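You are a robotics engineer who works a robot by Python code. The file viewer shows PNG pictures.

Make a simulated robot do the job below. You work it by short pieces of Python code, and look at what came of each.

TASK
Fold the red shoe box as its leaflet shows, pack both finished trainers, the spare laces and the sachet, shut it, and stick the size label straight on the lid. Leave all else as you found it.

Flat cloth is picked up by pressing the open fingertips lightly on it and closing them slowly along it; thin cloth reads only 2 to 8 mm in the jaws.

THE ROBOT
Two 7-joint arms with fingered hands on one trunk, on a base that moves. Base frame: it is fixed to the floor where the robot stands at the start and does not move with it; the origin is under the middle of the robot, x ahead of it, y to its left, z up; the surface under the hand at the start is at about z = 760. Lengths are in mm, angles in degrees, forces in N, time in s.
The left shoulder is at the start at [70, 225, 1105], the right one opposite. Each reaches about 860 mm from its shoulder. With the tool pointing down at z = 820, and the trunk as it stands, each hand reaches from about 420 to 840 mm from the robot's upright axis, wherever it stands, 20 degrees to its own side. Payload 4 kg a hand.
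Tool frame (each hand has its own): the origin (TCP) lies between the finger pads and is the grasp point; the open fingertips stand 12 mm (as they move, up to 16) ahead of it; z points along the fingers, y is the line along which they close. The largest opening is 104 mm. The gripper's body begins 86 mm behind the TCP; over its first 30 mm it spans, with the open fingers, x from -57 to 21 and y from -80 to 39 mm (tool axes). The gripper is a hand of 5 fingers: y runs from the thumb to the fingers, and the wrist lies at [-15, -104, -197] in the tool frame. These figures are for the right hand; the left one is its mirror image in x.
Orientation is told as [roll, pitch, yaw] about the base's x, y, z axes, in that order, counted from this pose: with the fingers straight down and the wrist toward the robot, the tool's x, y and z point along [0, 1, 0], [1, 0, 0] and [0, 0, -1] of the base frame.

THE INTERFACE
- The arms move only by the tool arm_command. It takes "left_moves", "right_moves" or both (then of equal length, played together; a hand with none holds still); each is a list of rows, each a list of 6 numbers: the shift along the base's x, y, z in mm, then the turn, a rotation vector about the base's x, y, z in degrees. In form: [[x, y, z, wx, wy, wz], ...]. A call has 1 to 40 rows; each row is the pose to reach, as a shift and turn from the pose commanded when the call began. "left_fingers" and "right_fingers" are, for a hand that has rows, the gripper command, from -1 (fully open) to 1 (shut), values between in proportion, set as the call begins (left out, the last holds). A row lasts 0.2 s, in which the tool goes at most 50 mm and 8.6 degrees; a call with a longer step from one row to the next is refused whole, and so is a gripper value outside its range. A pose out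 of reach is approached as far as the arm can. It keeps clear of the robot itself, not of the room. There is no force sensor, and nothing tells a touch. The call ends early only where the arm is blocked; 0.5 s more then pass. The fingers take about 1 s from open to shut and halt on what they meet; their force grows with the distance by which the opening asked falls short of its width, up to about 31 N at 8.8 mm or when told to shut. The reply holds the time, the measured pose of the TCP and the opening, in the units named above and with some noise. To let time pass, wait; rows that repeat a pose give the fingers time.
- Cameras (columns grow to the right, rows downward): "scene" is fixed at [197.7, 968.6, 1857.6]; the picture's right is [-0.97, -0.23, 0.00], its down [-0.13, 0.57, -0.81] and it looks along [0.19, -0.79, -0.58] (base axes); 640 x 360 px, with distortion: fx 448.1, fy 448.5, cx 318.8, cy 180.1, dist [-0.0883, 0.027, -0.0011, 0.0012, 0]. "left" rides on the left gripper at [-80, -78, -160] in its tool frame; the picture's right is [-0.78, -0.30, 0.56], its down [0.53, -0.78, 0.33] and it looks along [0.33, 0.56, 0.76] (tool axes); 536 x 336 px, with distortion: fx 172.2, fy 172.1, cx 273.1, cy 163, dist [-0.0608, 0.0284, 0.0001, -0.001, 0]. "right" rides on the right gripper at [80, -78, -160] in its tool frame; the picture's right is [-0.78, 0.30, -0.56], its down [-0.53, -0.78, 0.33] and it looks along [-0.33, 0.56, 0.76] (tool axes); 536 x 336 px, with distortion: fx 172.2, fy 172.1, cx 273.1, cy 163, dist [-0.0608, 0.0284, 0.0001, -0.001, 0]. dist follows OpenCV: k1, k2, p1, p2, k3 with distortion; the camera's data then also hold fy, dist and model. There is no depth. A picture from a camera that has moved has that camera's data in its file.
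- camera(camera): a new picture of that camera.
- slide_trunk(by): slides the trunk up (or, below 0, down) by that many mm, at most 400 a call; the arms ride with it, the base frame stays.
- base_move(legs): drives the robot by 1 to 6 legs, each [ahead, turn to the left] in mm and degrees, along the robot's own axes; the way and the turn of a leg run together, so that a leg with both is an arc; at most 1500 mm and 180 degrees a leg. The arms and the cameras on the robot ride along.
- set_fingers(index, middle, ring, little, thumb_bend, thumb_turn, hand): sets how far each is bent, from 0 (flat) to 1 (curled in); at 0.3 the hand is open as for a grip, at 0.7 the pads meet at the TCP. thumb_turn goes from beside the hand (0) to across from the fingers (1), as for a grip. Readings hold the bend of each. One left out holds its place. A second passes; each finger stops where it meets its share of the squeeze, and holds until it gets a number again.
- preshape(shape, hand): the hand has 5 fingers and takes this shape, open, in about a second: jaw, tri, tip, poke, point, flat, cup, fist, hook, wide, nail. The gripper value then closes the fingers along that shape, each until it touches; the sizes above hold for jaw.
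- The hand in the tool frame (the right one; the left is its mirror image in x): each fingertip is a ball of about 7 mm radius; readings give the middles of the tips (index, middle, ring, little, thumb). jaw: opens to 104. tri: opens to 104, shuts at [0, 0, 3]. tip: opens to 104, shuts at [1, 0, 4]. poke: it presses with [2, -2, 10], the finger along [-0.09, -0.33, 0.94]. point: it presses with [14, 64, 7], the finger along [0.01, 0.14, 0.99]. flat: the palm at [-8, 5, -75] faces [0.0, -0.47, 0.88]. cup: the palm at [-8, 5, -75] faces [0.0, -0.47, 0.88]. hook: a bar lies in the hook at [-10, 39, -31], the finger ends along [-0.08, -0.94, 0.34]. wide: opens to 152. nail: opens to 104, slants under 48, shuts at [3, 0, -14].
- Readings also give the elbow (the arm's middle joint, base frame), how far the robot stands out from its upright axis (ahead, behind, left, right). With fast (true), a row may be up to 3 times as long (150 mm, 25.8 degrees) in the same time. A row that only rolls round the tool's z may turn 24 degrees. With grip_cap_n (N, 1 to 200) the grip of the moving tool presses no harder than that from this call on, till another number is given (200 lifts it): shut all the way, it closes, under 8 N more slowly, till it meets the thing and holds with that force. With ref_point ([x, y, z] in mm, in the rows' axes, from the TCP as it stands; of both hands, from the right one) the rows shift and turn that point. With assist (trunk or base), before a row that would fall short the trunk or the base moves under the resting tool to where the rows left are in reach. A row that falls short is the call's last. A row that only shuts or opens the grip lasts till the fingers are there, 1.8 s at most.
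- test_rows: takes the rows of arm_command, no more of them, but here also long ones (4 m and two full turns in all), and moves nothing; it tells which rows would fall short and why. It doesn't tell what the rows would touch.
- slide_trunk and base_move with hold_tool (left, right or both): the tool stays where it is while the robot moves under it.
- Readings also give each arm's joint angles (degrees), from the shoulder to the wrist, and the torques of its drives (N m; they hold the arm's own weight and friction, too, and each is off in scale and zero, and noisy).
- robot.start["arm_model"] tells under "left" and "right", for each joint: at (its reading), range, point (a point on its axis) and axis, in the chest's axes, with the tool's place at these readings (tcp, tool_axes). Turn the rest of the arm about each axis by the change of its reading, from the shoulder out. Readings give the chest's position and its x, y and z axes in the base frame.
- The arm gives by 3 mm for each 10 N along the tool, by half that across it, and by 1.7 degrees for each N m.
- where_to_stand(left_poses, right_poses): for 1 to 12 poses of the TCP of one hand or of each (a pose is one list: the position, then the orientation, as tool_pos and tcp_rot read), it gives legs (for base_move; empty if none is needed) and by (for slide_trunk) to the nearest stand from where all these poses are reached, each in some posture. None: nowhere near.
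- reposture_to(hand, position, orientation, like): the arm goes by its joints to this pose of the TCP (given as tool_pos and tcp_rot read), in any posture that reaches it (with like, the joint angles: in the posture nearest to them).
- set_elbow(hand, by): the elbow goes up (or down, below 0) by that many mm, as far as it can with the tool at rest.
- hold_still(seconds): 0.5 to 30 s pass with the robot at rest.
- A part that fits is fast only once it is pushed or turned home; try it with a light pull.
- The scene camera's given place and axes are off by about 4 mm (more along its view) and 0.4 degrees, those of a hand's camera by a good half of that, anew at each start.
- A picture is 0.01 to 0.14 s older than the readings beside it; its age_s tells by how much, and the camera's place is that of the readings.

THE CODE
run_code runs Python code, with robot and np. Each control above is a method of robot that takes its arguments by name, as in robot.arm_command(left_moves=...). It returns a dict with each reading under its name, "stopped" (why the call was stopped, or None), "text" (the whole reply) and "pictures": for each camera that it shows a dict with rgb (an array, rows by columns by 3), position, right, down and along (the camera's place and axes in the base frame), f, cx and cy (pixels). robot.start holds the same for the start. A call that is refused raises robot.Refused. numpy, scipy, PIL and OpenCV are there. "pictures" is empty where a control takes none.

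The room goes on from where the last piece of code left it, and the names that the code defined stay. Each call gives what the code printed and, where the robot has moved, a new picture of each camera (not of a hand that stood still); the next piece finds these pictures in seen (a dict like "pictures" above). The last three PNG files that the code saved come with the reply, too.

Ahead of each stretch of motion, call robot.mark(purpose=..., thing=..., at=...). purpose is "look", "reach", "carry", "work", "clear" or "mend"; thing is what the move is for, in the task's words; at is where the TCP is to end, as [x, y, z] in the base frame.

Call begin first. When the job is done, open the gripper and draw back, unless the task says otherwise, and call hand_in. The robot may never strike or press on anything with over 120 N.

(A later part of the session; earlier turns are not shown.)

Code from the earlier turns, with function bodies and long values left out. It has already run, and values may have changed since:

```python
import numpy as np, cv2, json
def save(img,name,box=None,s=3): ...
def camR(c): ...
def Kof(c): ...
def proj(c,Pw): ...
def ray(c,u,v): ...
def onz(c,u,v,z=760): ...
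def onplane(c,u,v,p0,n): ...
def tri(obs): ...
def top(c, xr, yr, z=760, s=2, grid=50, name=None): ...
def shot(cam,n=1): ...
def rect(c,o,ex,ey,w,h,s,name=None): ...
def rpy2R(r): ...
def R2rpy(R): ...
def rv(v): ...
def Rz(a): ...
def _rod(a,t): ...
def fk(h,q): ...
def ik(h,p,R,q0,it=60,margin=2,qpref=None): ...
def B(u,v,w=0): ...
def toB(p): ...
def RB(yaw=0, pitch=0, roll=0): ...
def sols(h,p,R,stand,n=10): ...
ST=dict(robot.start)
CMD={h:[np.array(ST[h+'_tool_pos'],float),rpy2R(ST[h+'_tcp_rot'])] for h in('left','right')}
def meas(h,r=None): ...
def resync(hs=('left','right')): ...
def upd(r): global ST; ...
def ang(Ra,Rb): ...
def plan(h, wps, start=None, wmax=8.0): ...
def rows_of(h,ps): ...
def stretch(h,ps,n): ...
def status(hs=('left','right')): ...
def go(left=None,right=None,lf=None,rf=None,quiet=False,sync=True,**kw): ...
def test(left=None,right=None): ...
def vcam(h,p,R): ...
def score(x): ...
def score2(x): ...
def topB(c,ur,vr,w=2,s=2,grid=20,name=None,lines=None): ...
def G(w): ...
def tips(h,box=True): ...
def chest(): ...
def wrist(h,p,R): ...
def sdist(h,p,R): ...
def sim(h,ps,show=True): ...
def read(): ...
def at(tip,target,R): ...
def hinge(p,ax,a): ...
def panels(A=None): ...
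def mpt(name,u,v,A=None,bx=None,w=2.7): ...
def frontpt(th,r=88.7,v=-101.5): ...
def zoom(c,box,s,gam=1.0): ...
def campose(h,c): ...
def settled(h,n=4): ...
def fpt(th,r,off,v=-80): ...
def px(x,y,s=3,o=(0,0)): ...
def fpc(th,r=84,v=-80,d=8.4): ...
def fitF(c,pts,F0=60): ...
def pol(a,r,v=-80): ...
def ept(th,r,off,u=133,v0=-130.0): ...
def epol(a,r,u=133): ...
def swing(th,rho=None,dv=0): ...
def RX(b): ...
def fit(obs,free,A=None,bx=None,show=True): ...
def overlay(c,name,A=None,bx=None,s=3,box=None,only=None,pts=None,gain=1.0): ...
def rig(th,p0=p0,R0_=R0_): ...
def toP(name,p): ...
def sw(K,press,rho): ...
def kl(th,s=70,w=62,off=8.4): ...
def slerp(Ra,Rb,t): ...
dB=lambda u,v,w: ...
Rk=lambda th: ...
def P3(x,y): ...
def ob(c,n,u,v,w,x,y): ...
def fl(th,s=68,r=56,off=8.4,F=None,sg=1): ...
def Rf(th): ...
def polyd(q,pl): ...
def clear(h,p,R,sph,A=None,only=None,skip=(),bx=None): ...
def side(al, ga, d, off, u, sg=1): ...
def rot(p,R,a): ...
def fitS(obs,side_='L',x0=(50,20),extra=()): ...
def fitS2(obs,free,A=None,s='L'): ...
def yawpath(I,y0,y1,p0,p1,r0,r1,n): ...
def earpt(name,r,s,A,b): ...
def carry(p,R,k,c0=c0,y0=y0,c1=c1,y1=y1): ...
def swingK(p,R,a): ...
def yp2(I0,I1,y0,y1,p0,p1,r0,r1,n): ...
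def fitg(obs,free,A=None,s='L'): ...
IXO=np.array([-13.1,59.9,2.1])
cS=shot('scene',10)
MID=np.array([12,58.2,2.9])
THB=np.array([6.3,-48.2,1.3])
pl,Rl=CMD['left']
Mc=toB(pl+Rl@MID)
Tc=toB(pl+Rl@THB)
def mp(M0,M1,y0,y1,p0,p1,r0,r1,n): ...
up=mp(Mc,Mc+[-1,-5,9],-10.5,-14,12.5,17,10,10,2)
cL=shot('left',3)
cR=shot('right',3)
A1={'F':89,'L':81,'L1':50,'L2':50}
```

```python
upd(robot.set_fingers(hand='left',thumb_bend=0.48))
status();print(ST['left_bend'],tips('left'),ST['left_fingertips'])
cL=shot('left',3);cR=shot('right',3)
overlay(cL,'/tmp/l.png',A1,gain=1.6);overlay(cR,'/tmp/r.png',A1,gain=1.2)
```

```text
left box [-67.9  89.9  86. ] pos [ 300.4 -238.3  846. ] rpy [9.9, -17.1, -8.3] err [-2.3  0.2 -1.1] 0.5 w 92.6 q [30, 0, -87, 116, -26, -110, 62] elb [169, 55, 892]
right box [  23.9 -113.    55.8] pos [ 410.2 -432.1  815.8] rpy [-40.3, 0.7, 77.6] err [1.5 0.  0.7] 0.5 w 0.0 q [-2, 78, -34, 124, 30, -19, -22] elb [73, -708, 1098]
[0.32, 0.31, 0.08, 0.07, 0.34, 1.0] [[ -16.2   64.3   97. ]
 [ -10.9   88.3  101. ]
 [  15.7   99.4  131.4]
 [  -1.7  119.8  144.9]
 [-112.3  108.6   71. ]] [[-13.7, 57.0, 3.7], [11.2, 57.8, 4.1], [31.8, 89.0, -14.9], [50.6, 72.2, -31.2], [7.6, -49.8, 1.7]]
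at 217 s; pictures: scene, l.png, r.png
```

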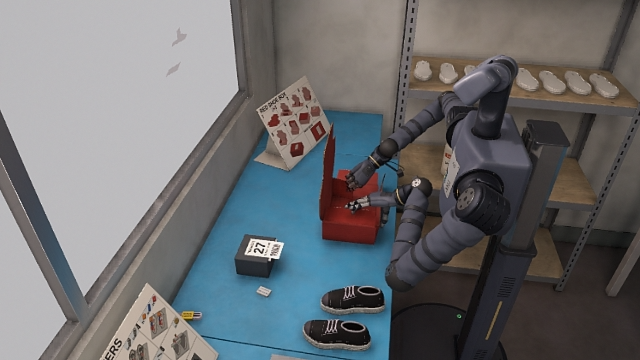

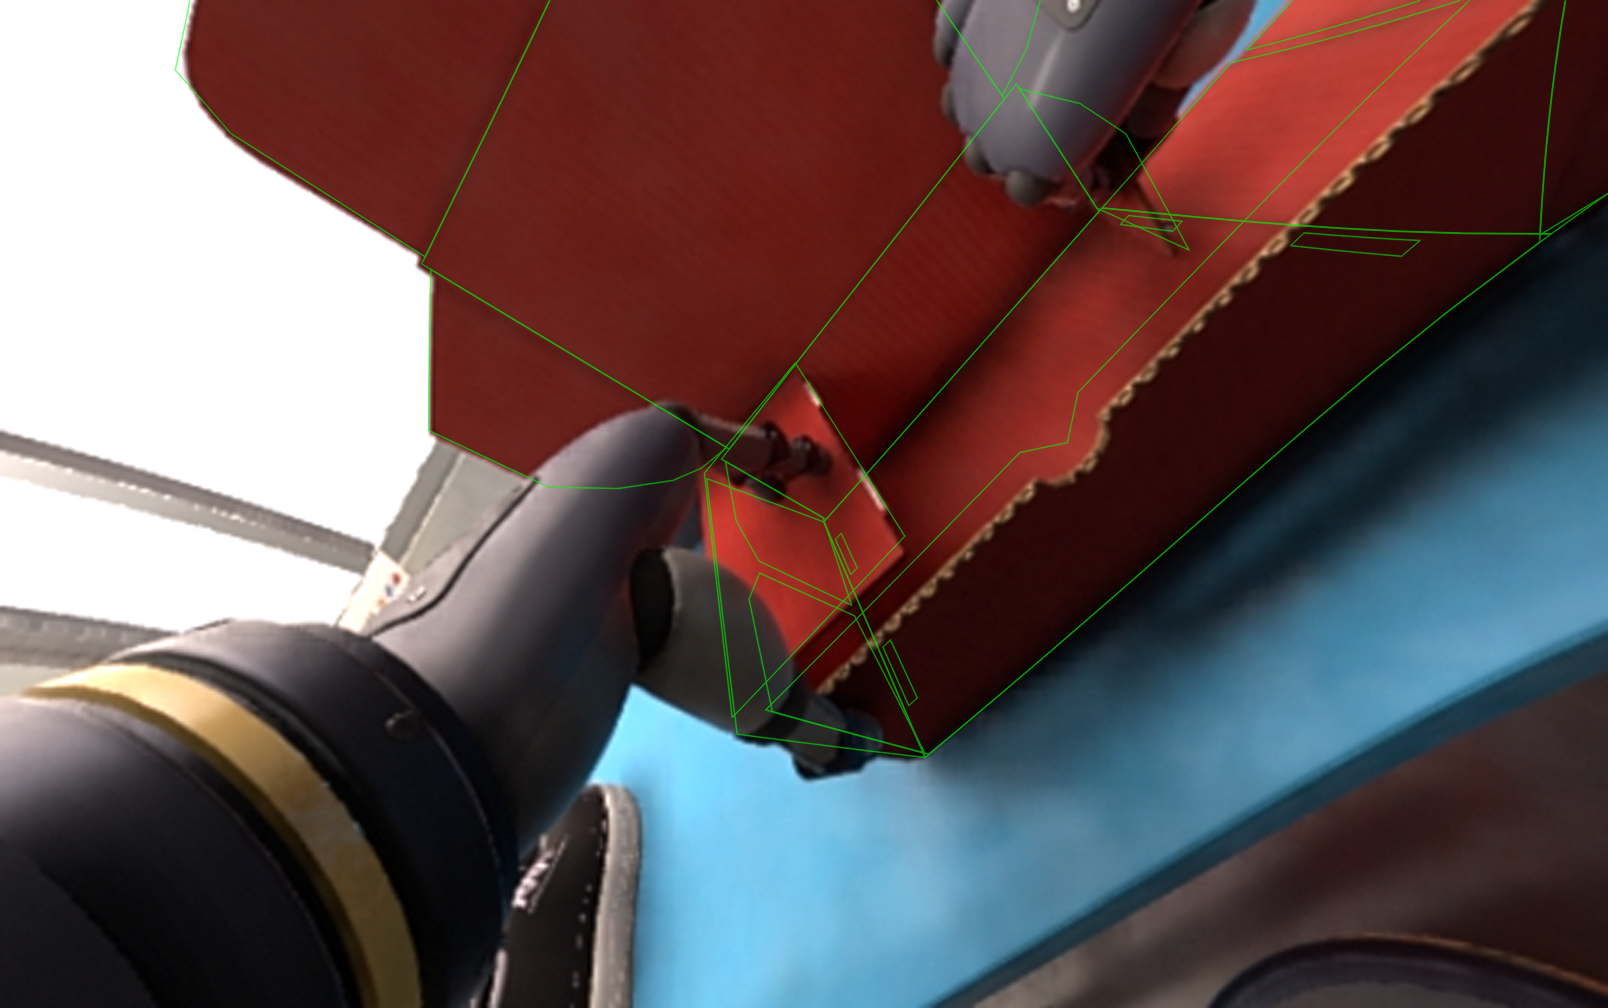

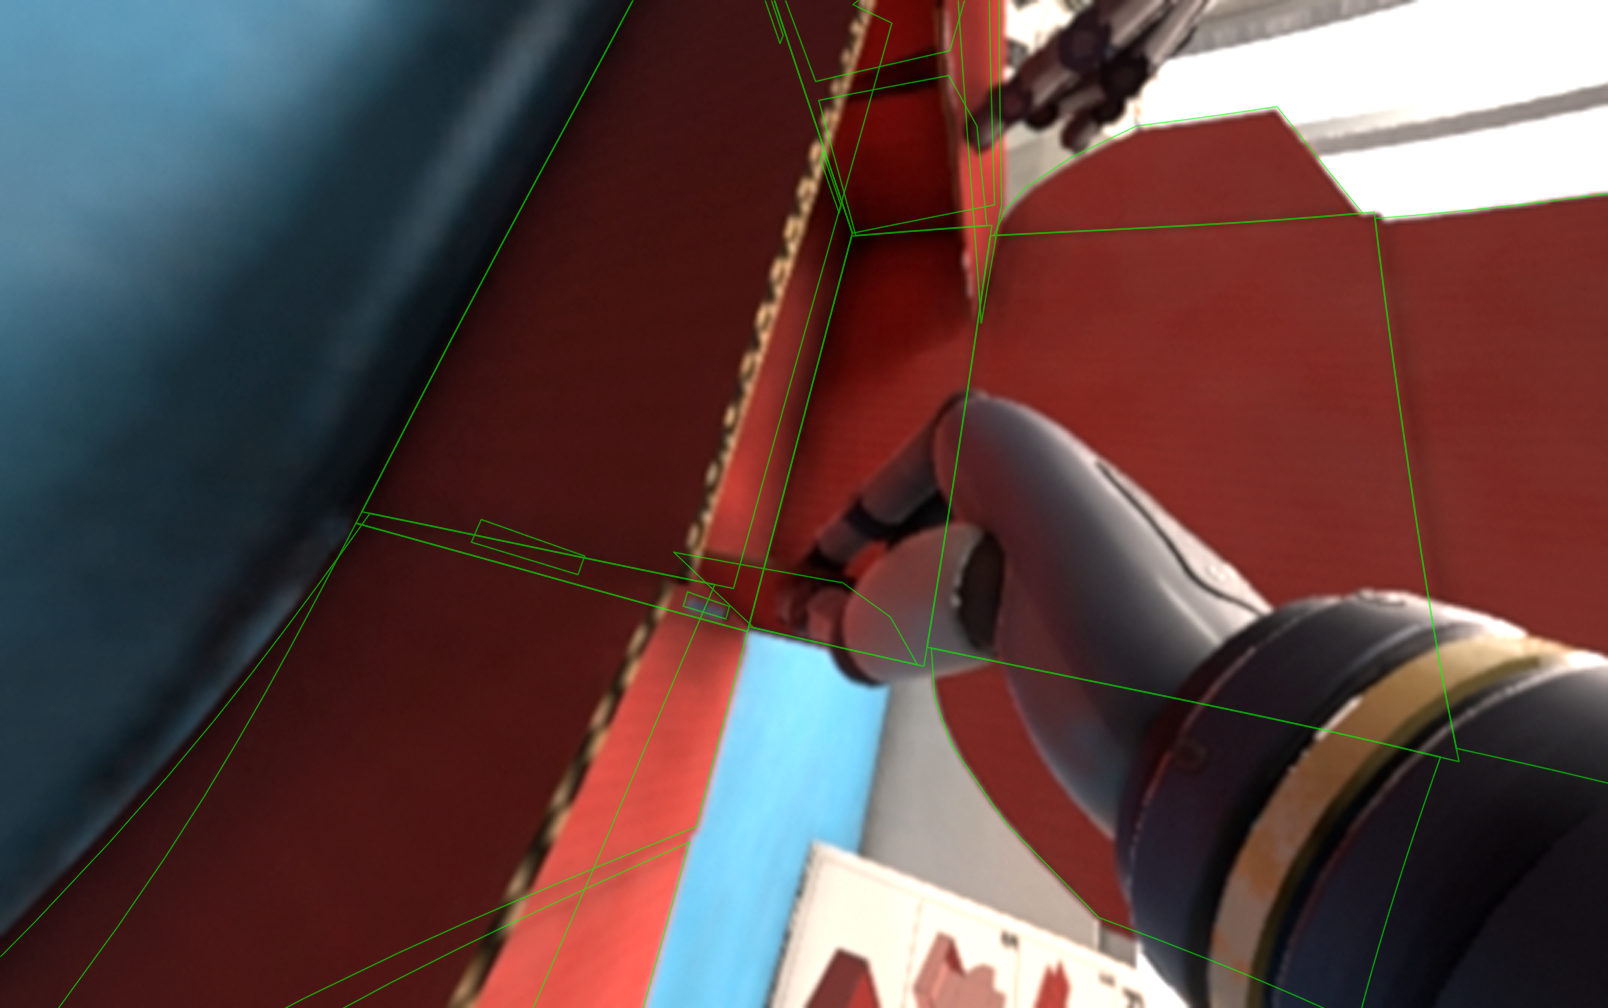

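```python
upd(robot.set_fingers(hand='left',thumb_bend=0.27));print(ST['left_bend'],ST['left_fingertips'][4])
upd(robot.set_fingers(hand='left',thumb_bend=0.47))
status();print(ST['left_bend'],tips('left'),ST['left_fingertips'])
cL=shot('left',3);cR=shot('right',3)
overlay(cL,'/tmp/l.png',A1,gain=1.6);overlay(cR,'/tmp/r.png',A1,gain=1.2)
```

```text
[0.32, 0.31, 0.08, 0.07, 0.16, 1.0] [11.2, -60.2, 0.6]
left box [-67.9  89.9  86. ] pos [ 300.4 -238.3  846. ] rpy [9.9, -17.1, -8.4] err [-2.3  0.2 -1.1] 0.4 w 97.8 q [30, 0, -87, 116, -26, -110, 62] elb [169, 55, 892]
right box [  23.9 -113.    55.8] pos [ 410.2 -432.1  815.8] rpy [-40.3, 0.7, 77.6] err [1.5 0.  0.7] 0.5 w 0.0 q [-2, 78, -34, 124, 30, -19, -22] elb [73, -708, 1098]
[0.32, 0.31, 0.08, 0.07, 0.18, 1.0] [[ -16.3   64.2   97. ]
 [ -10.9   88.2  101. ]
 [  15.8   99.3  131.4]
 [  -1.7  119.7  144.9]
 [-116.6  111.1   70. ]] [[-13.7, 57.0, 3.7], [11.2, 57.8, 4.1], [31.8, 89.0, -14.9], [50.6, 72.2, -31.2], [9.0, -54.7, 1.5]]
at 219 s; pictures: scene, left, l.png, r.png
```

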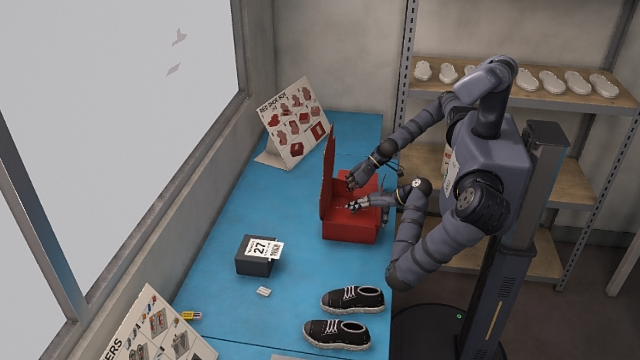

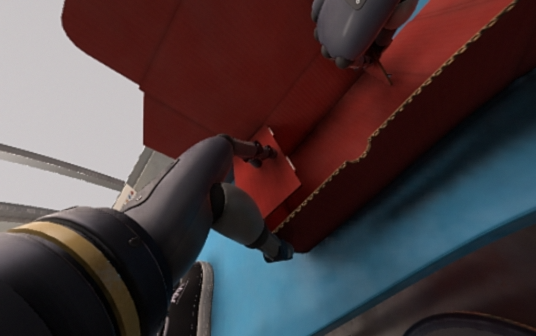

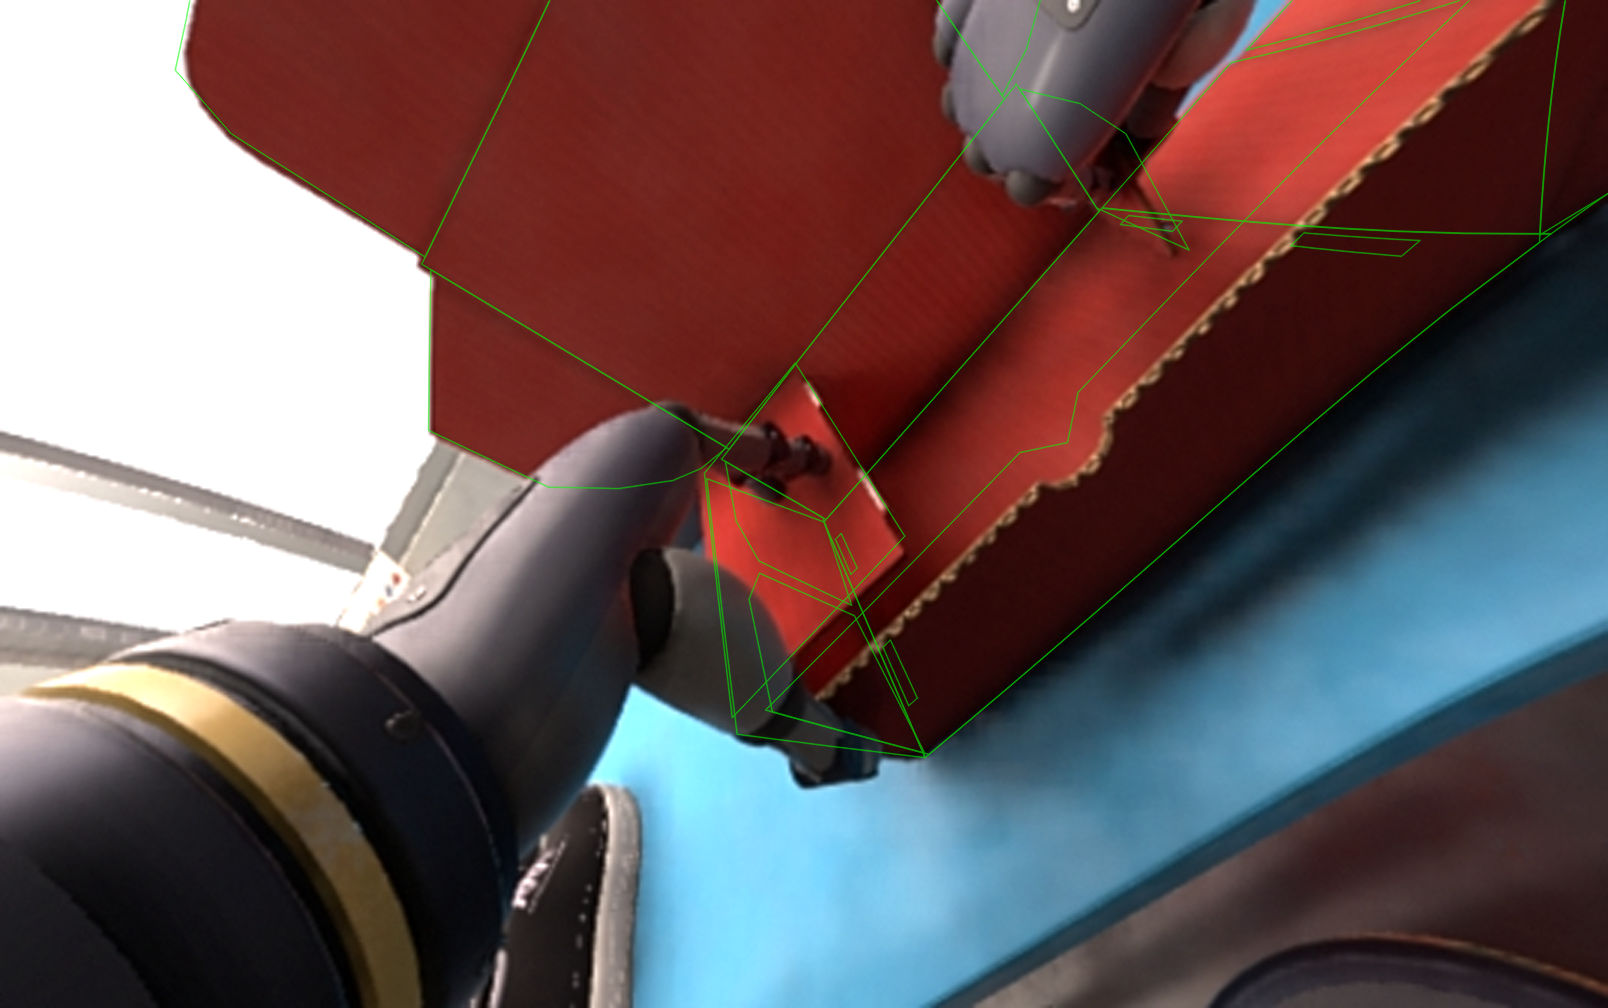

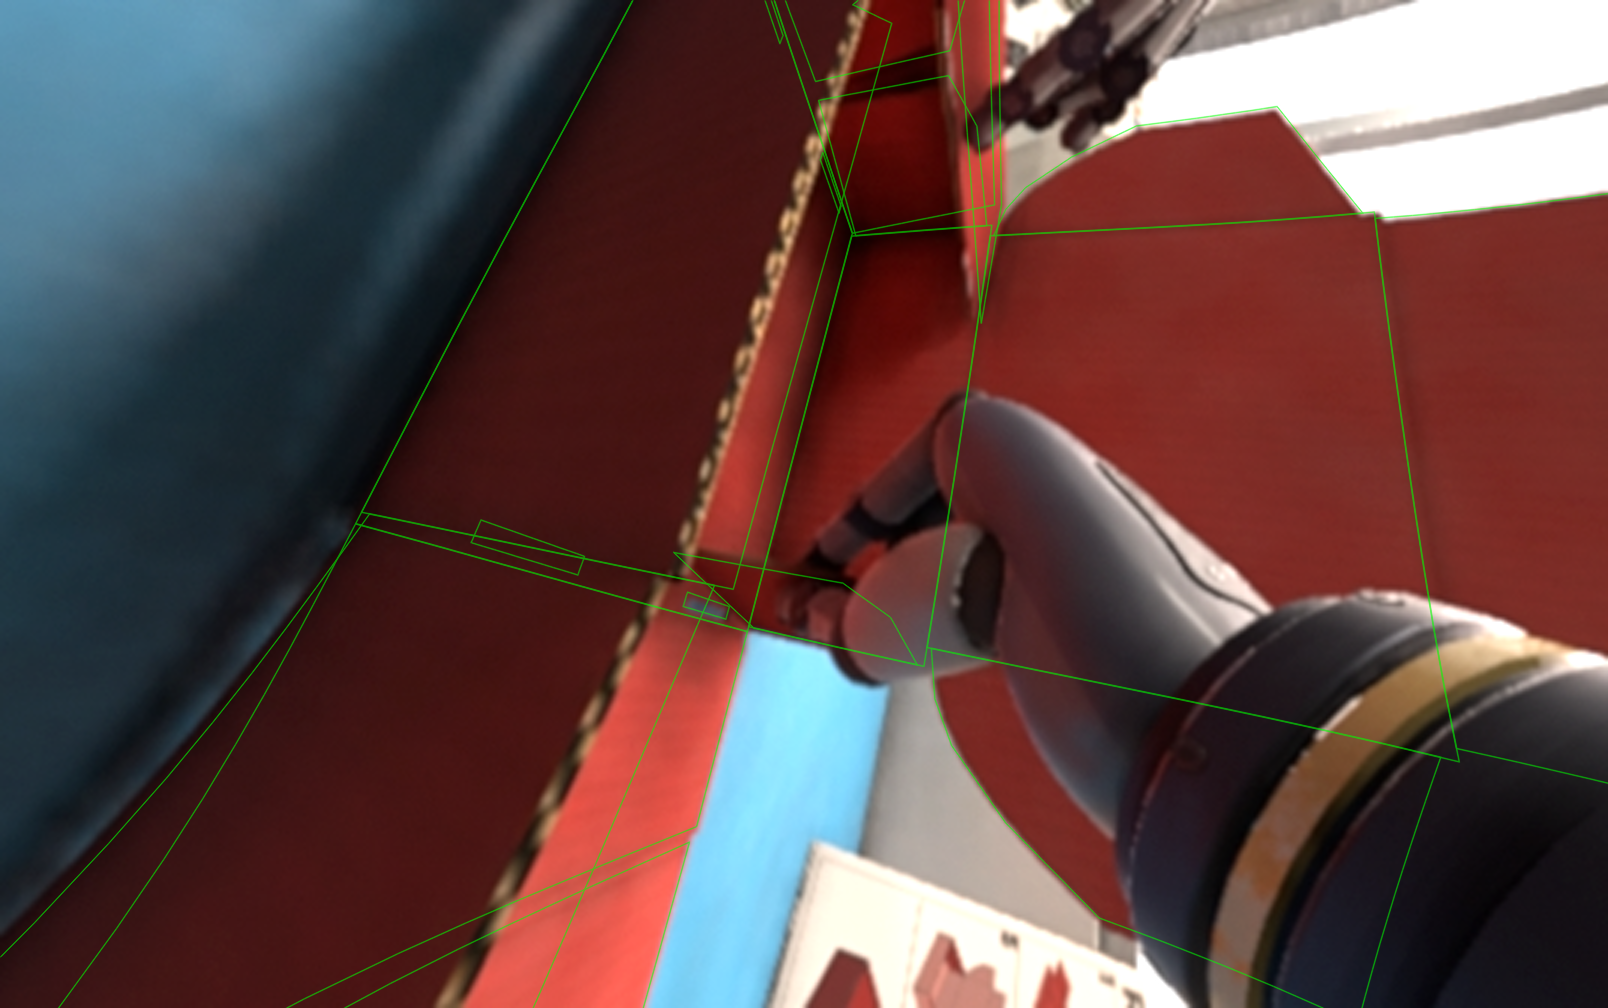

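```python
upd(robot.set_fingers(hand='left',index=0.36,thumb_bend=0.44))
status();print(ST['left_bend'],tips('left'),ST['left_fingertips'])
cL=shot('left',3);cR=shot('right',3)
overlay(cL,'/tmp/l.png',A1,gain=1.6);overlay(cR,'/tmp/r.png',A1,gain=1.2)
```

```text
left box [-67.8  89.9  86.2] pos [ 300.5 -238.3  846.2] rpy [10.0, -17.1, -8.6] err [-2.2  0.2 -0.9] 0.2 w 97.6 q [30, 0, -87, 116, -26, -110, 62] elb [170, 55, 894]
right box [  23.9 -113.    55.8] pos [ 410.2 -432.1  815.8] rpy [-40.3, 0.7, 77.6] err [1.5 0.  0.7] 0.5 w 0.0 q [-2, 78, -34, 124, 30, -19, -22] elb [73, -708, 1098]
[0.31, 0.31, 0.08, 0.07, 0.32, 1.0] [[ -13.6   71.3  100.9]
 [ -10.8   88.   101.2]
 [  15.9   98.9  131.7]
 [  -1.5  119.4  145.2]
 [-115.4  110.1   69.9]] [[-5.5, 58.9, 1.8], [11.2, 57.8, 4.1], [31.8, 89.0, -14.9], [50.6, 72.2, -31.2], [8.0, -53.5, 2.0]]
at 220 s; pictures: scene, l.png, r.png
```

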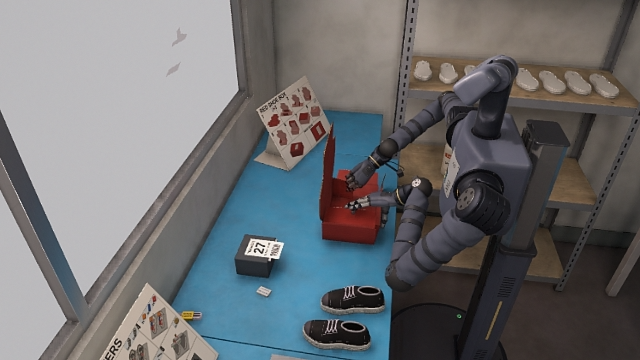

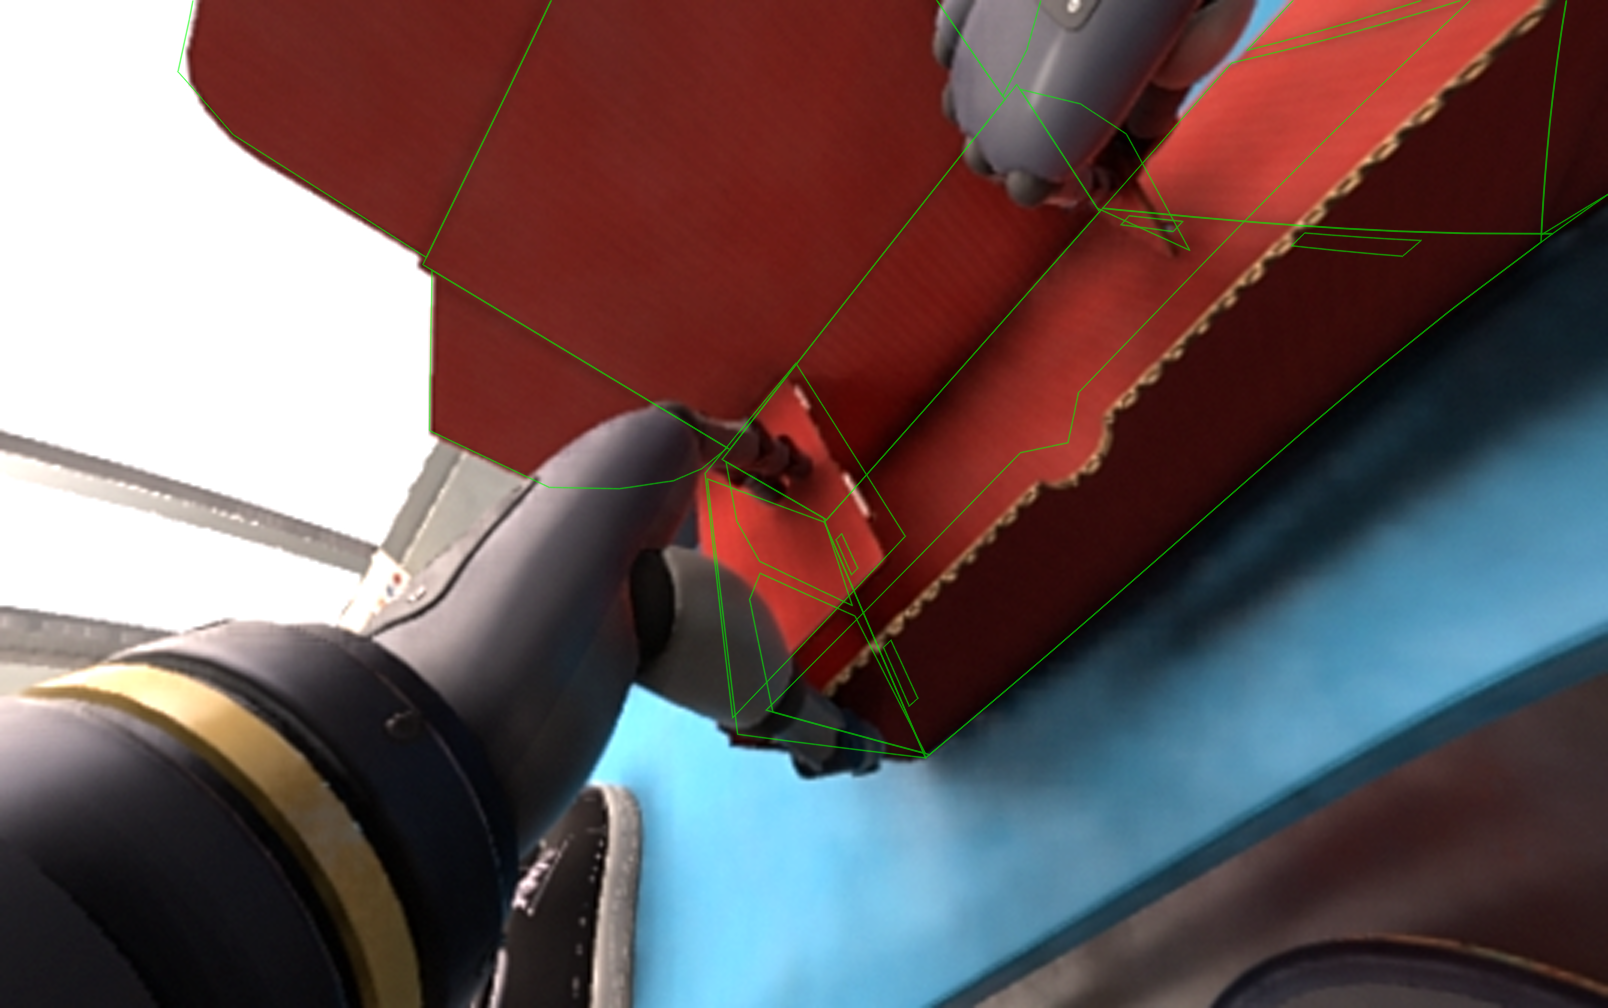

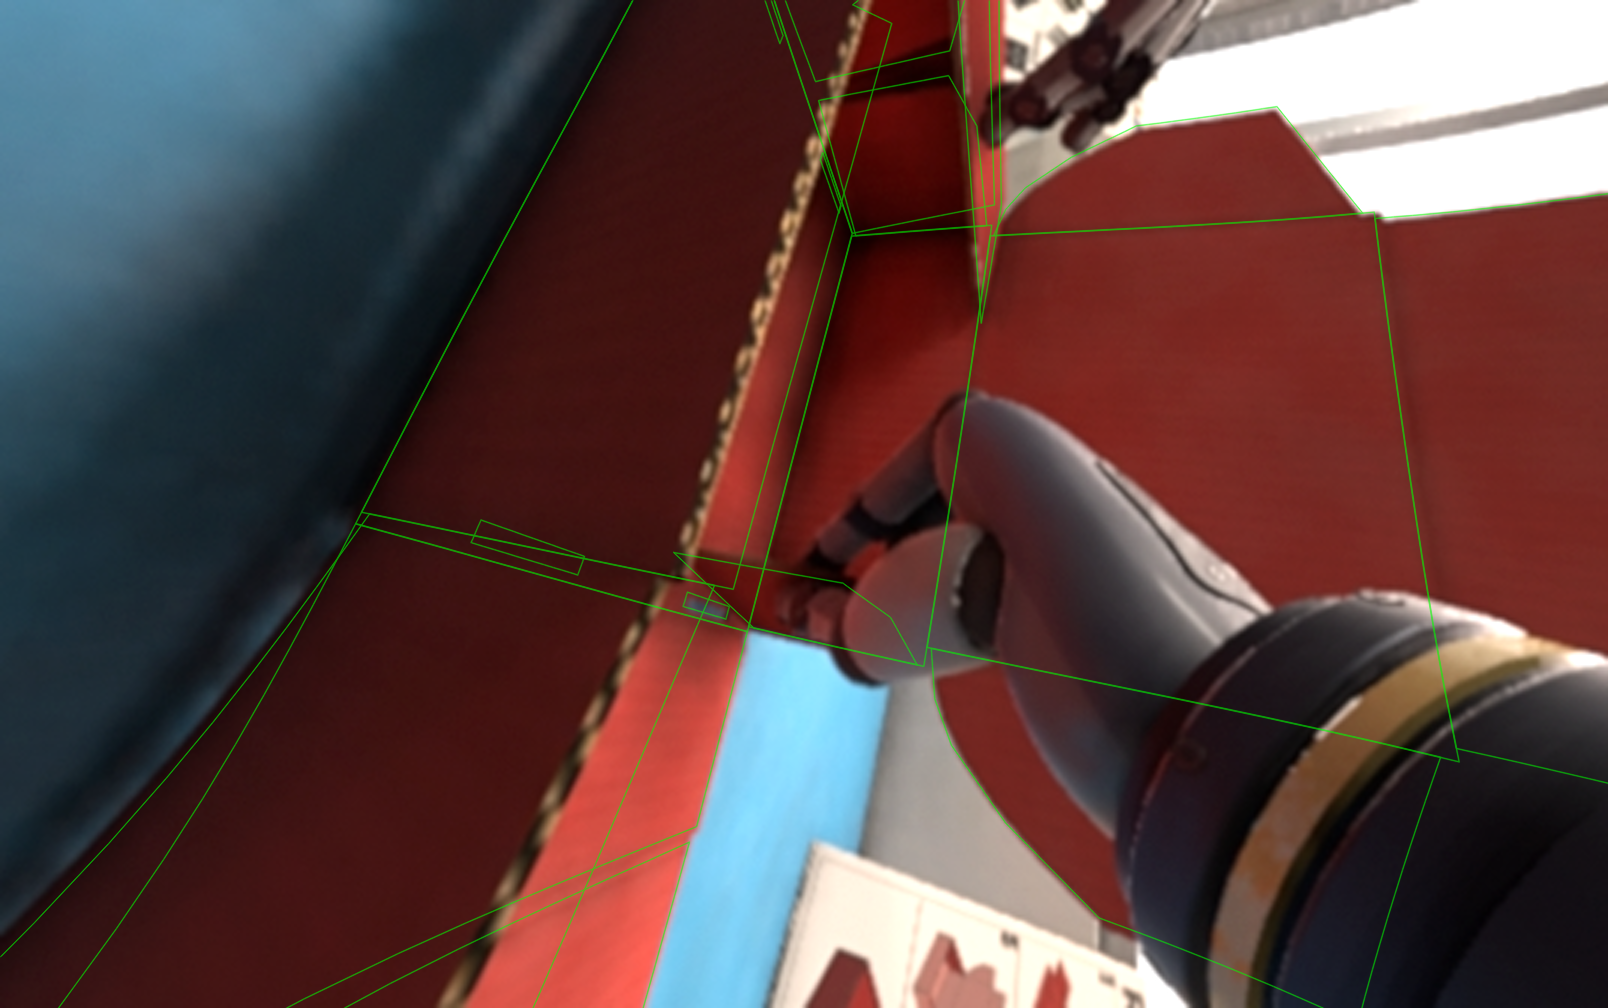

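```python
pl,Rl=CMD['left'];pr,Rr=CMD['right'];pr_soft=pr.copy()
Rp=[(pr+dB(-2,0,-8)*k,Rr) for k in(0.5,1,1,1,1,1)]
Lp=[(pl+dB(11,0,0)*k,Rl) for k in(0,0,0.25,0.5,0.75,1)]
robot.mark(purpose='work',thing='front wall of the red shoe box',at=Lp[-1][0].round().tolist())
go(Lp,Rp)
print(ST['left_bend'],tips('left'),ST['left_fingertips'])
cL=shot('left',3);cR=shot('right',3)
overlay(cL,'/tmp/l.png',A1,gain=1.6);overlay(cR,'/tmp/r.png',A1,gain=1.2)
```

```text
left box [-54.2  89.3  88.9] pos [ 314.1 -237.7  848.9] rpy [9.9, -17.1, -8.6] err [ 0.4 -0.4  1.8] 0.2 w 85.9 q [30, 0, -85, 115, -25, -108, 62] elb [173, 56, 897]
right box [  22.  -110.7   51.5] pos [ 408.1 -430.   811.5] rpy [-40.8, 0.7, 77.6] err [1.6 2.3 4.4] 0.9 w 0.0 q [-3, 77, -34, 124, 29, -19, -22] elb [70, -704, 1098]
[0.4, 0.31, 0.08, 0.07, 0.17, 1.0] [[ -12.2   72.8   96.2]
 [   2.8   87.4  103.9]
 [  29.5   98.3  134.3]
 [  12.1  118.8  147.8]
 [-103.8  110.2   73.1]] [[-7.0, 44.9, 5.1], [11.2, 57.8, 4.1], [31.8, 89.0, -14.9], [50.6, 72.2, -31.2], [8.5, -55.4, 1.0]]
at 223 s; pictures: scene, right, left, l.png, r.png
```

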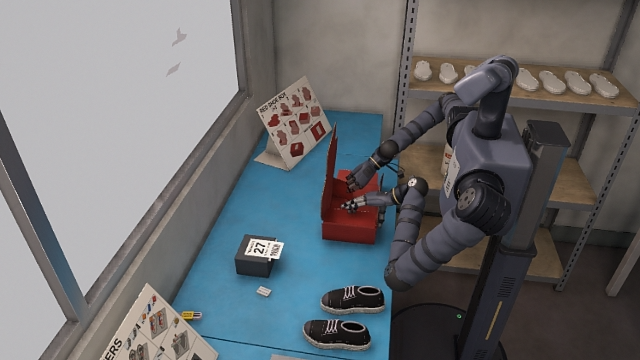

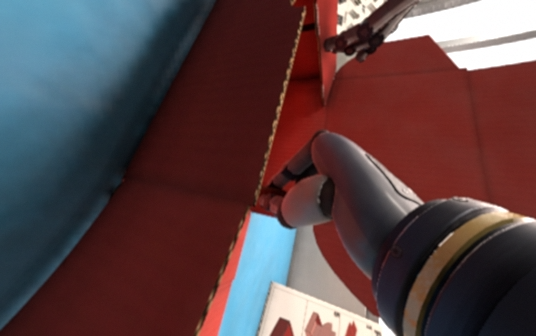

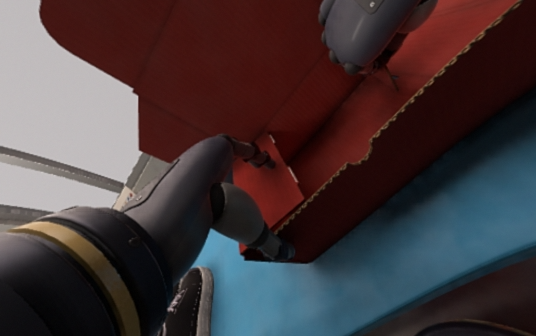

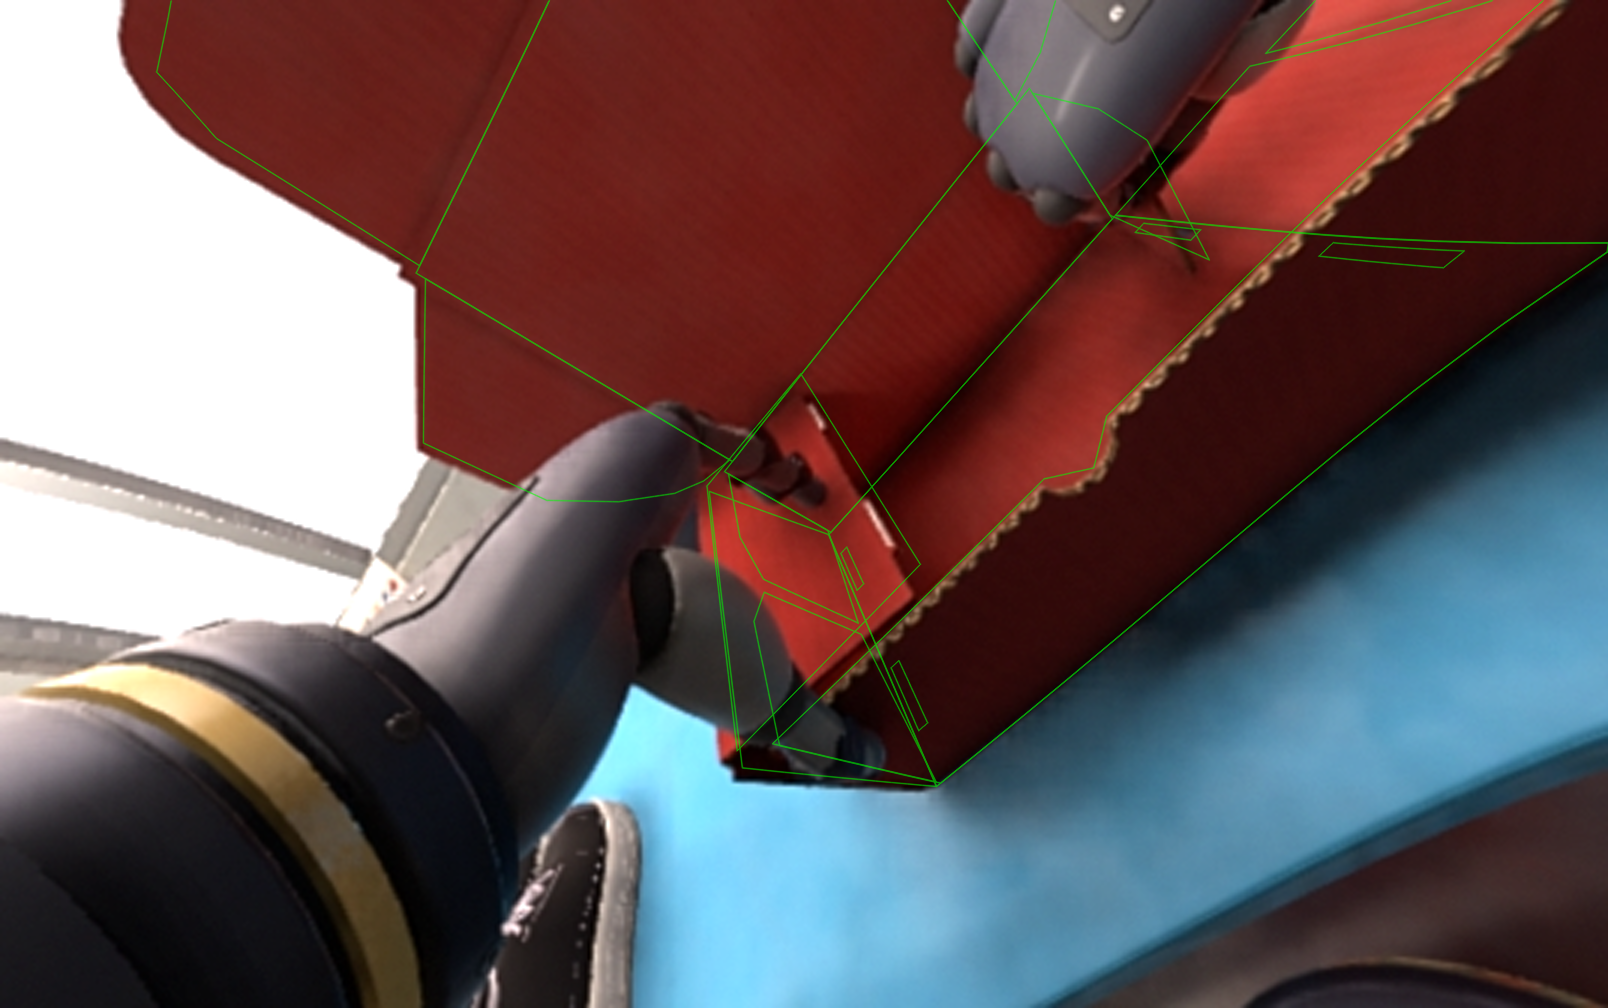

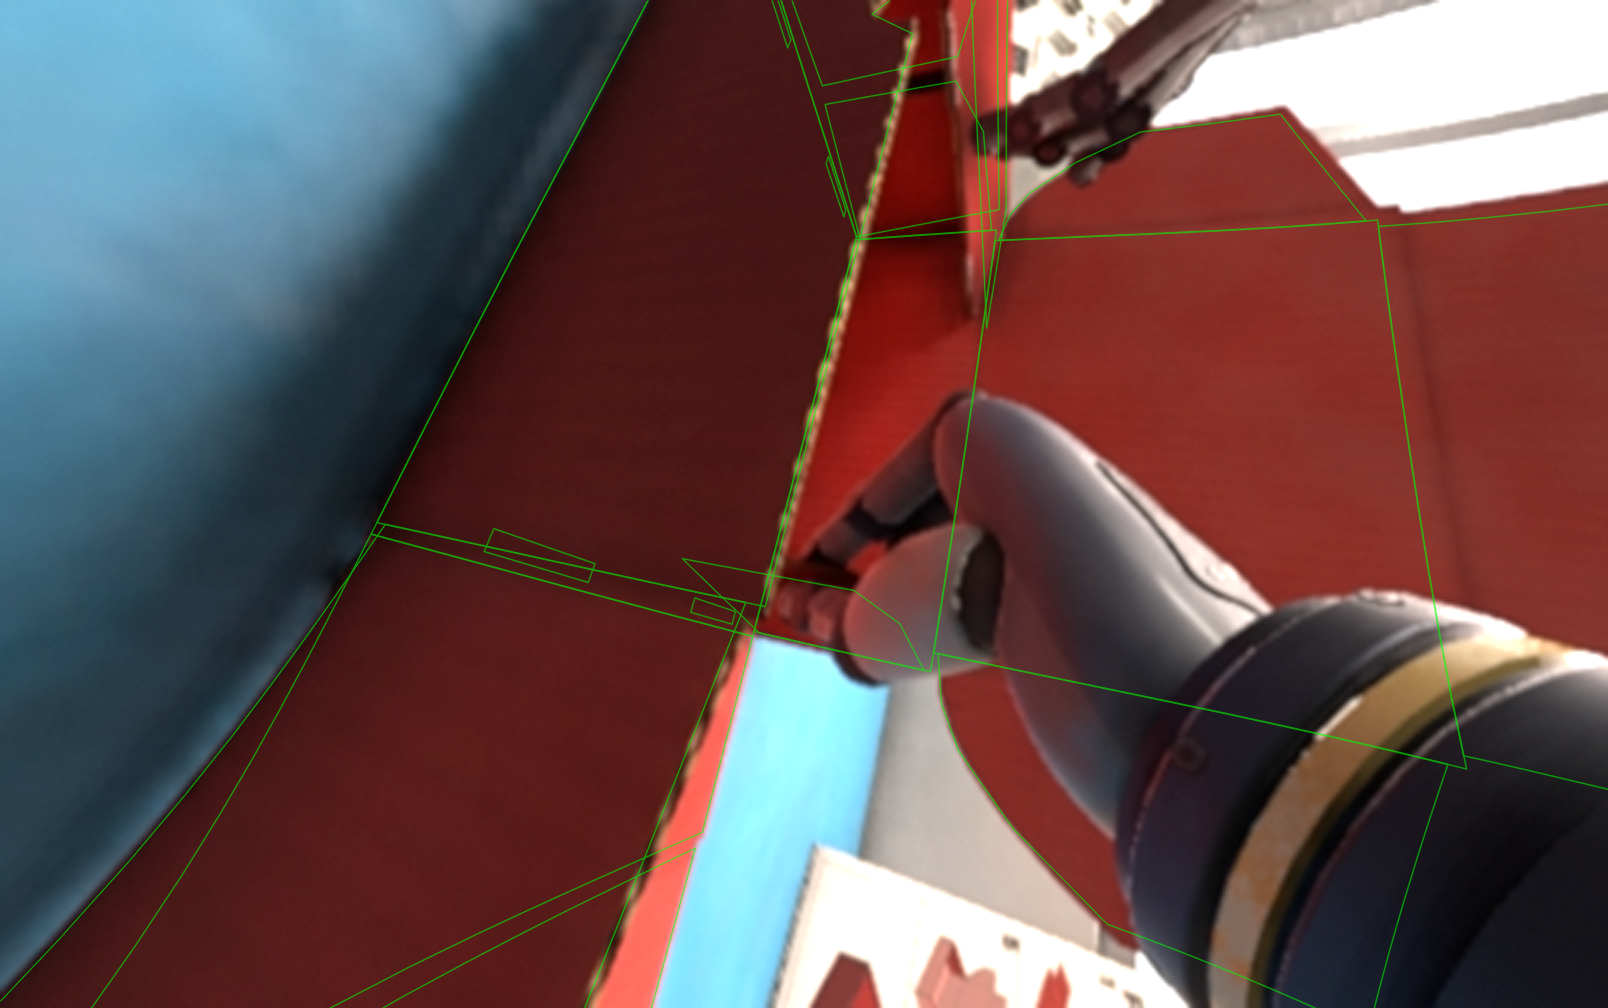

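```python
ft=np.array(ST['left_fingertips']);MID=ft[1];THB=ft[4]
pl,Rl=CMD['left'];Mc=toB(pl+Rl@MID);Tc=toB(pl+Rl@THB);print(Mc,Tc)
keys=[(79,98,-16,15),(72,92,-18,13),(72,82,-20.5,9.5),(74,72,-22,6),(78,62,-23,3),(83,53,-23,0)]
Lp=[]
for v,w,y,pi in keys:
    R=RB(y,pi,10);p=at(MID,B(3,v,w),R);p=p+dB(Tc[0]-toB(p+R@THB)[0],0,0);Lp.append((p,R));print(toB(p+ft@R.T).round().tolist())
Rp=[(pr_soft+dB(-0.5,0,-1),Rr)]*len(Lp)
r=test(Lp)
```

```text
[  2.47973874  87.59969051 101.9801939 ] [-104.06491923  110.86908635   71.35486001]
[[-13.0, 65.0, 91.0], [3.0, 79.0, 98.0], [31.0, 89.0, 128.0], [15.0, 110.0, 142.0], [-104.0, 106.0, 71.0]]
[[-14.0, 59.0, 85.0], [2.0, 72.0, 92.0], [32.0, 80.0, 121.0], [17.0, 102.0, 136.0], [-104.0, 103.0, 69.0]]
[[-15.0, 60.0, 76.0], [2.0, 72.0, 82.0], [33.0, 78.0, 109.0], [20.0, 100.0, 125.0], [-104.0, 108.0, 66.0]]
[[-16.0, 62.0, 67.0], [2.0, 74.0, 72.0], [35.0, 79.0, 97.0], [23.0, 101.0, 115.0], [-104.0, 113.0, 63.0]]
[[-17.0, 67.0, 57.0], [1.0, 78.0, 62.0], [36.0, 82.0, 86.0], [25.0, 103.0, 104.0], [-104.0, 119.0, 59.0]]
[[-17.0, 72.0, 49.0], [1.0, 83.0, 53.0], [37.0, 86.0, 75.0], [27.0, 107.0, 95.0], [-104.0, 124.0, 56.0]]
every row is in reach
left fingertips at the last pose, as now bent (base frame): [[352.0, -252.0, 810.0], [370.0, -239.0, 814.0], [405.0, -233.0, 837.0], [394.0, -212.0, 856.0], [262.0, -208.0, 817.0]]
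at 223 s; pictures: scene
```

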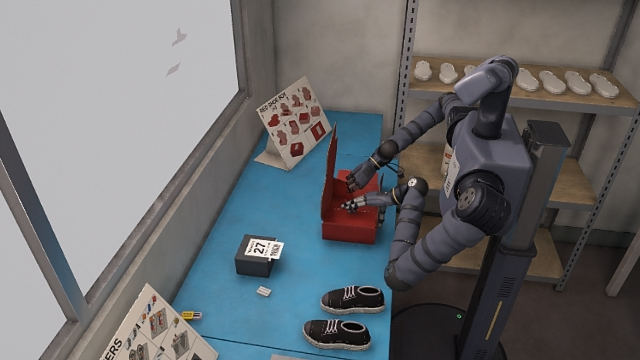

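```python
robot.mark(purpose='work',thing='left inner wall of the red shoe box',at=Lp[3][0].round().tolist())
go(Lp[:4],Rp[:4])
print(ST['left_bend'],tips('left'),ST['left_fingertips'])
cL=shot('left',3);cR=shot('right',3)
A1={'F':89,'L':88,'L1':62,'L2':62}
overlay(cL,'/tmp/l.png',A1,gain=1.6);overlay(cR,'/tmp/r.png',A1,gain=1.2)
```

```text
left box [-55.3  84.6  70. ] pos [ 313.5 -242.5  830. ] rpy [10.1, -6.3, -16.6] err [ 0.9 -0.2  2. ] 0.4 w 96.5 q [31, 1, -80, 114, -12, -104, 54] elb [173, 64, 898]
right box [  22.6 -111.8   55. ] pos [ 408.8 -431.   815. ] rpy [-40.2, 0.6, 77.6] err [0.7 1.2 0.9] 0.5 w 0.0 q [-2, 78, -34, 124, 30, -19, -22] elb [72, -704, 1096]
[0.35, 0.3, 0.08, 0.07, 0.08, 1.0] [[  -7.7   60.6   72. ]
 [   3.9   73.7   74.3]
 [  35.5   79.2   99.9]
 [  23.8  100.7  117.3]
 [-106.8  112.9   64.7]] [[-5.2, 53.0, 3.0], [11.3, 59.1, 4.2], [31.8, 89.0, -14.9], [50.6, 72.2, -31.2], [7.3, -58.6, 0.1]]
at 224 s; pictures: scene, left, l.png, r.png
```

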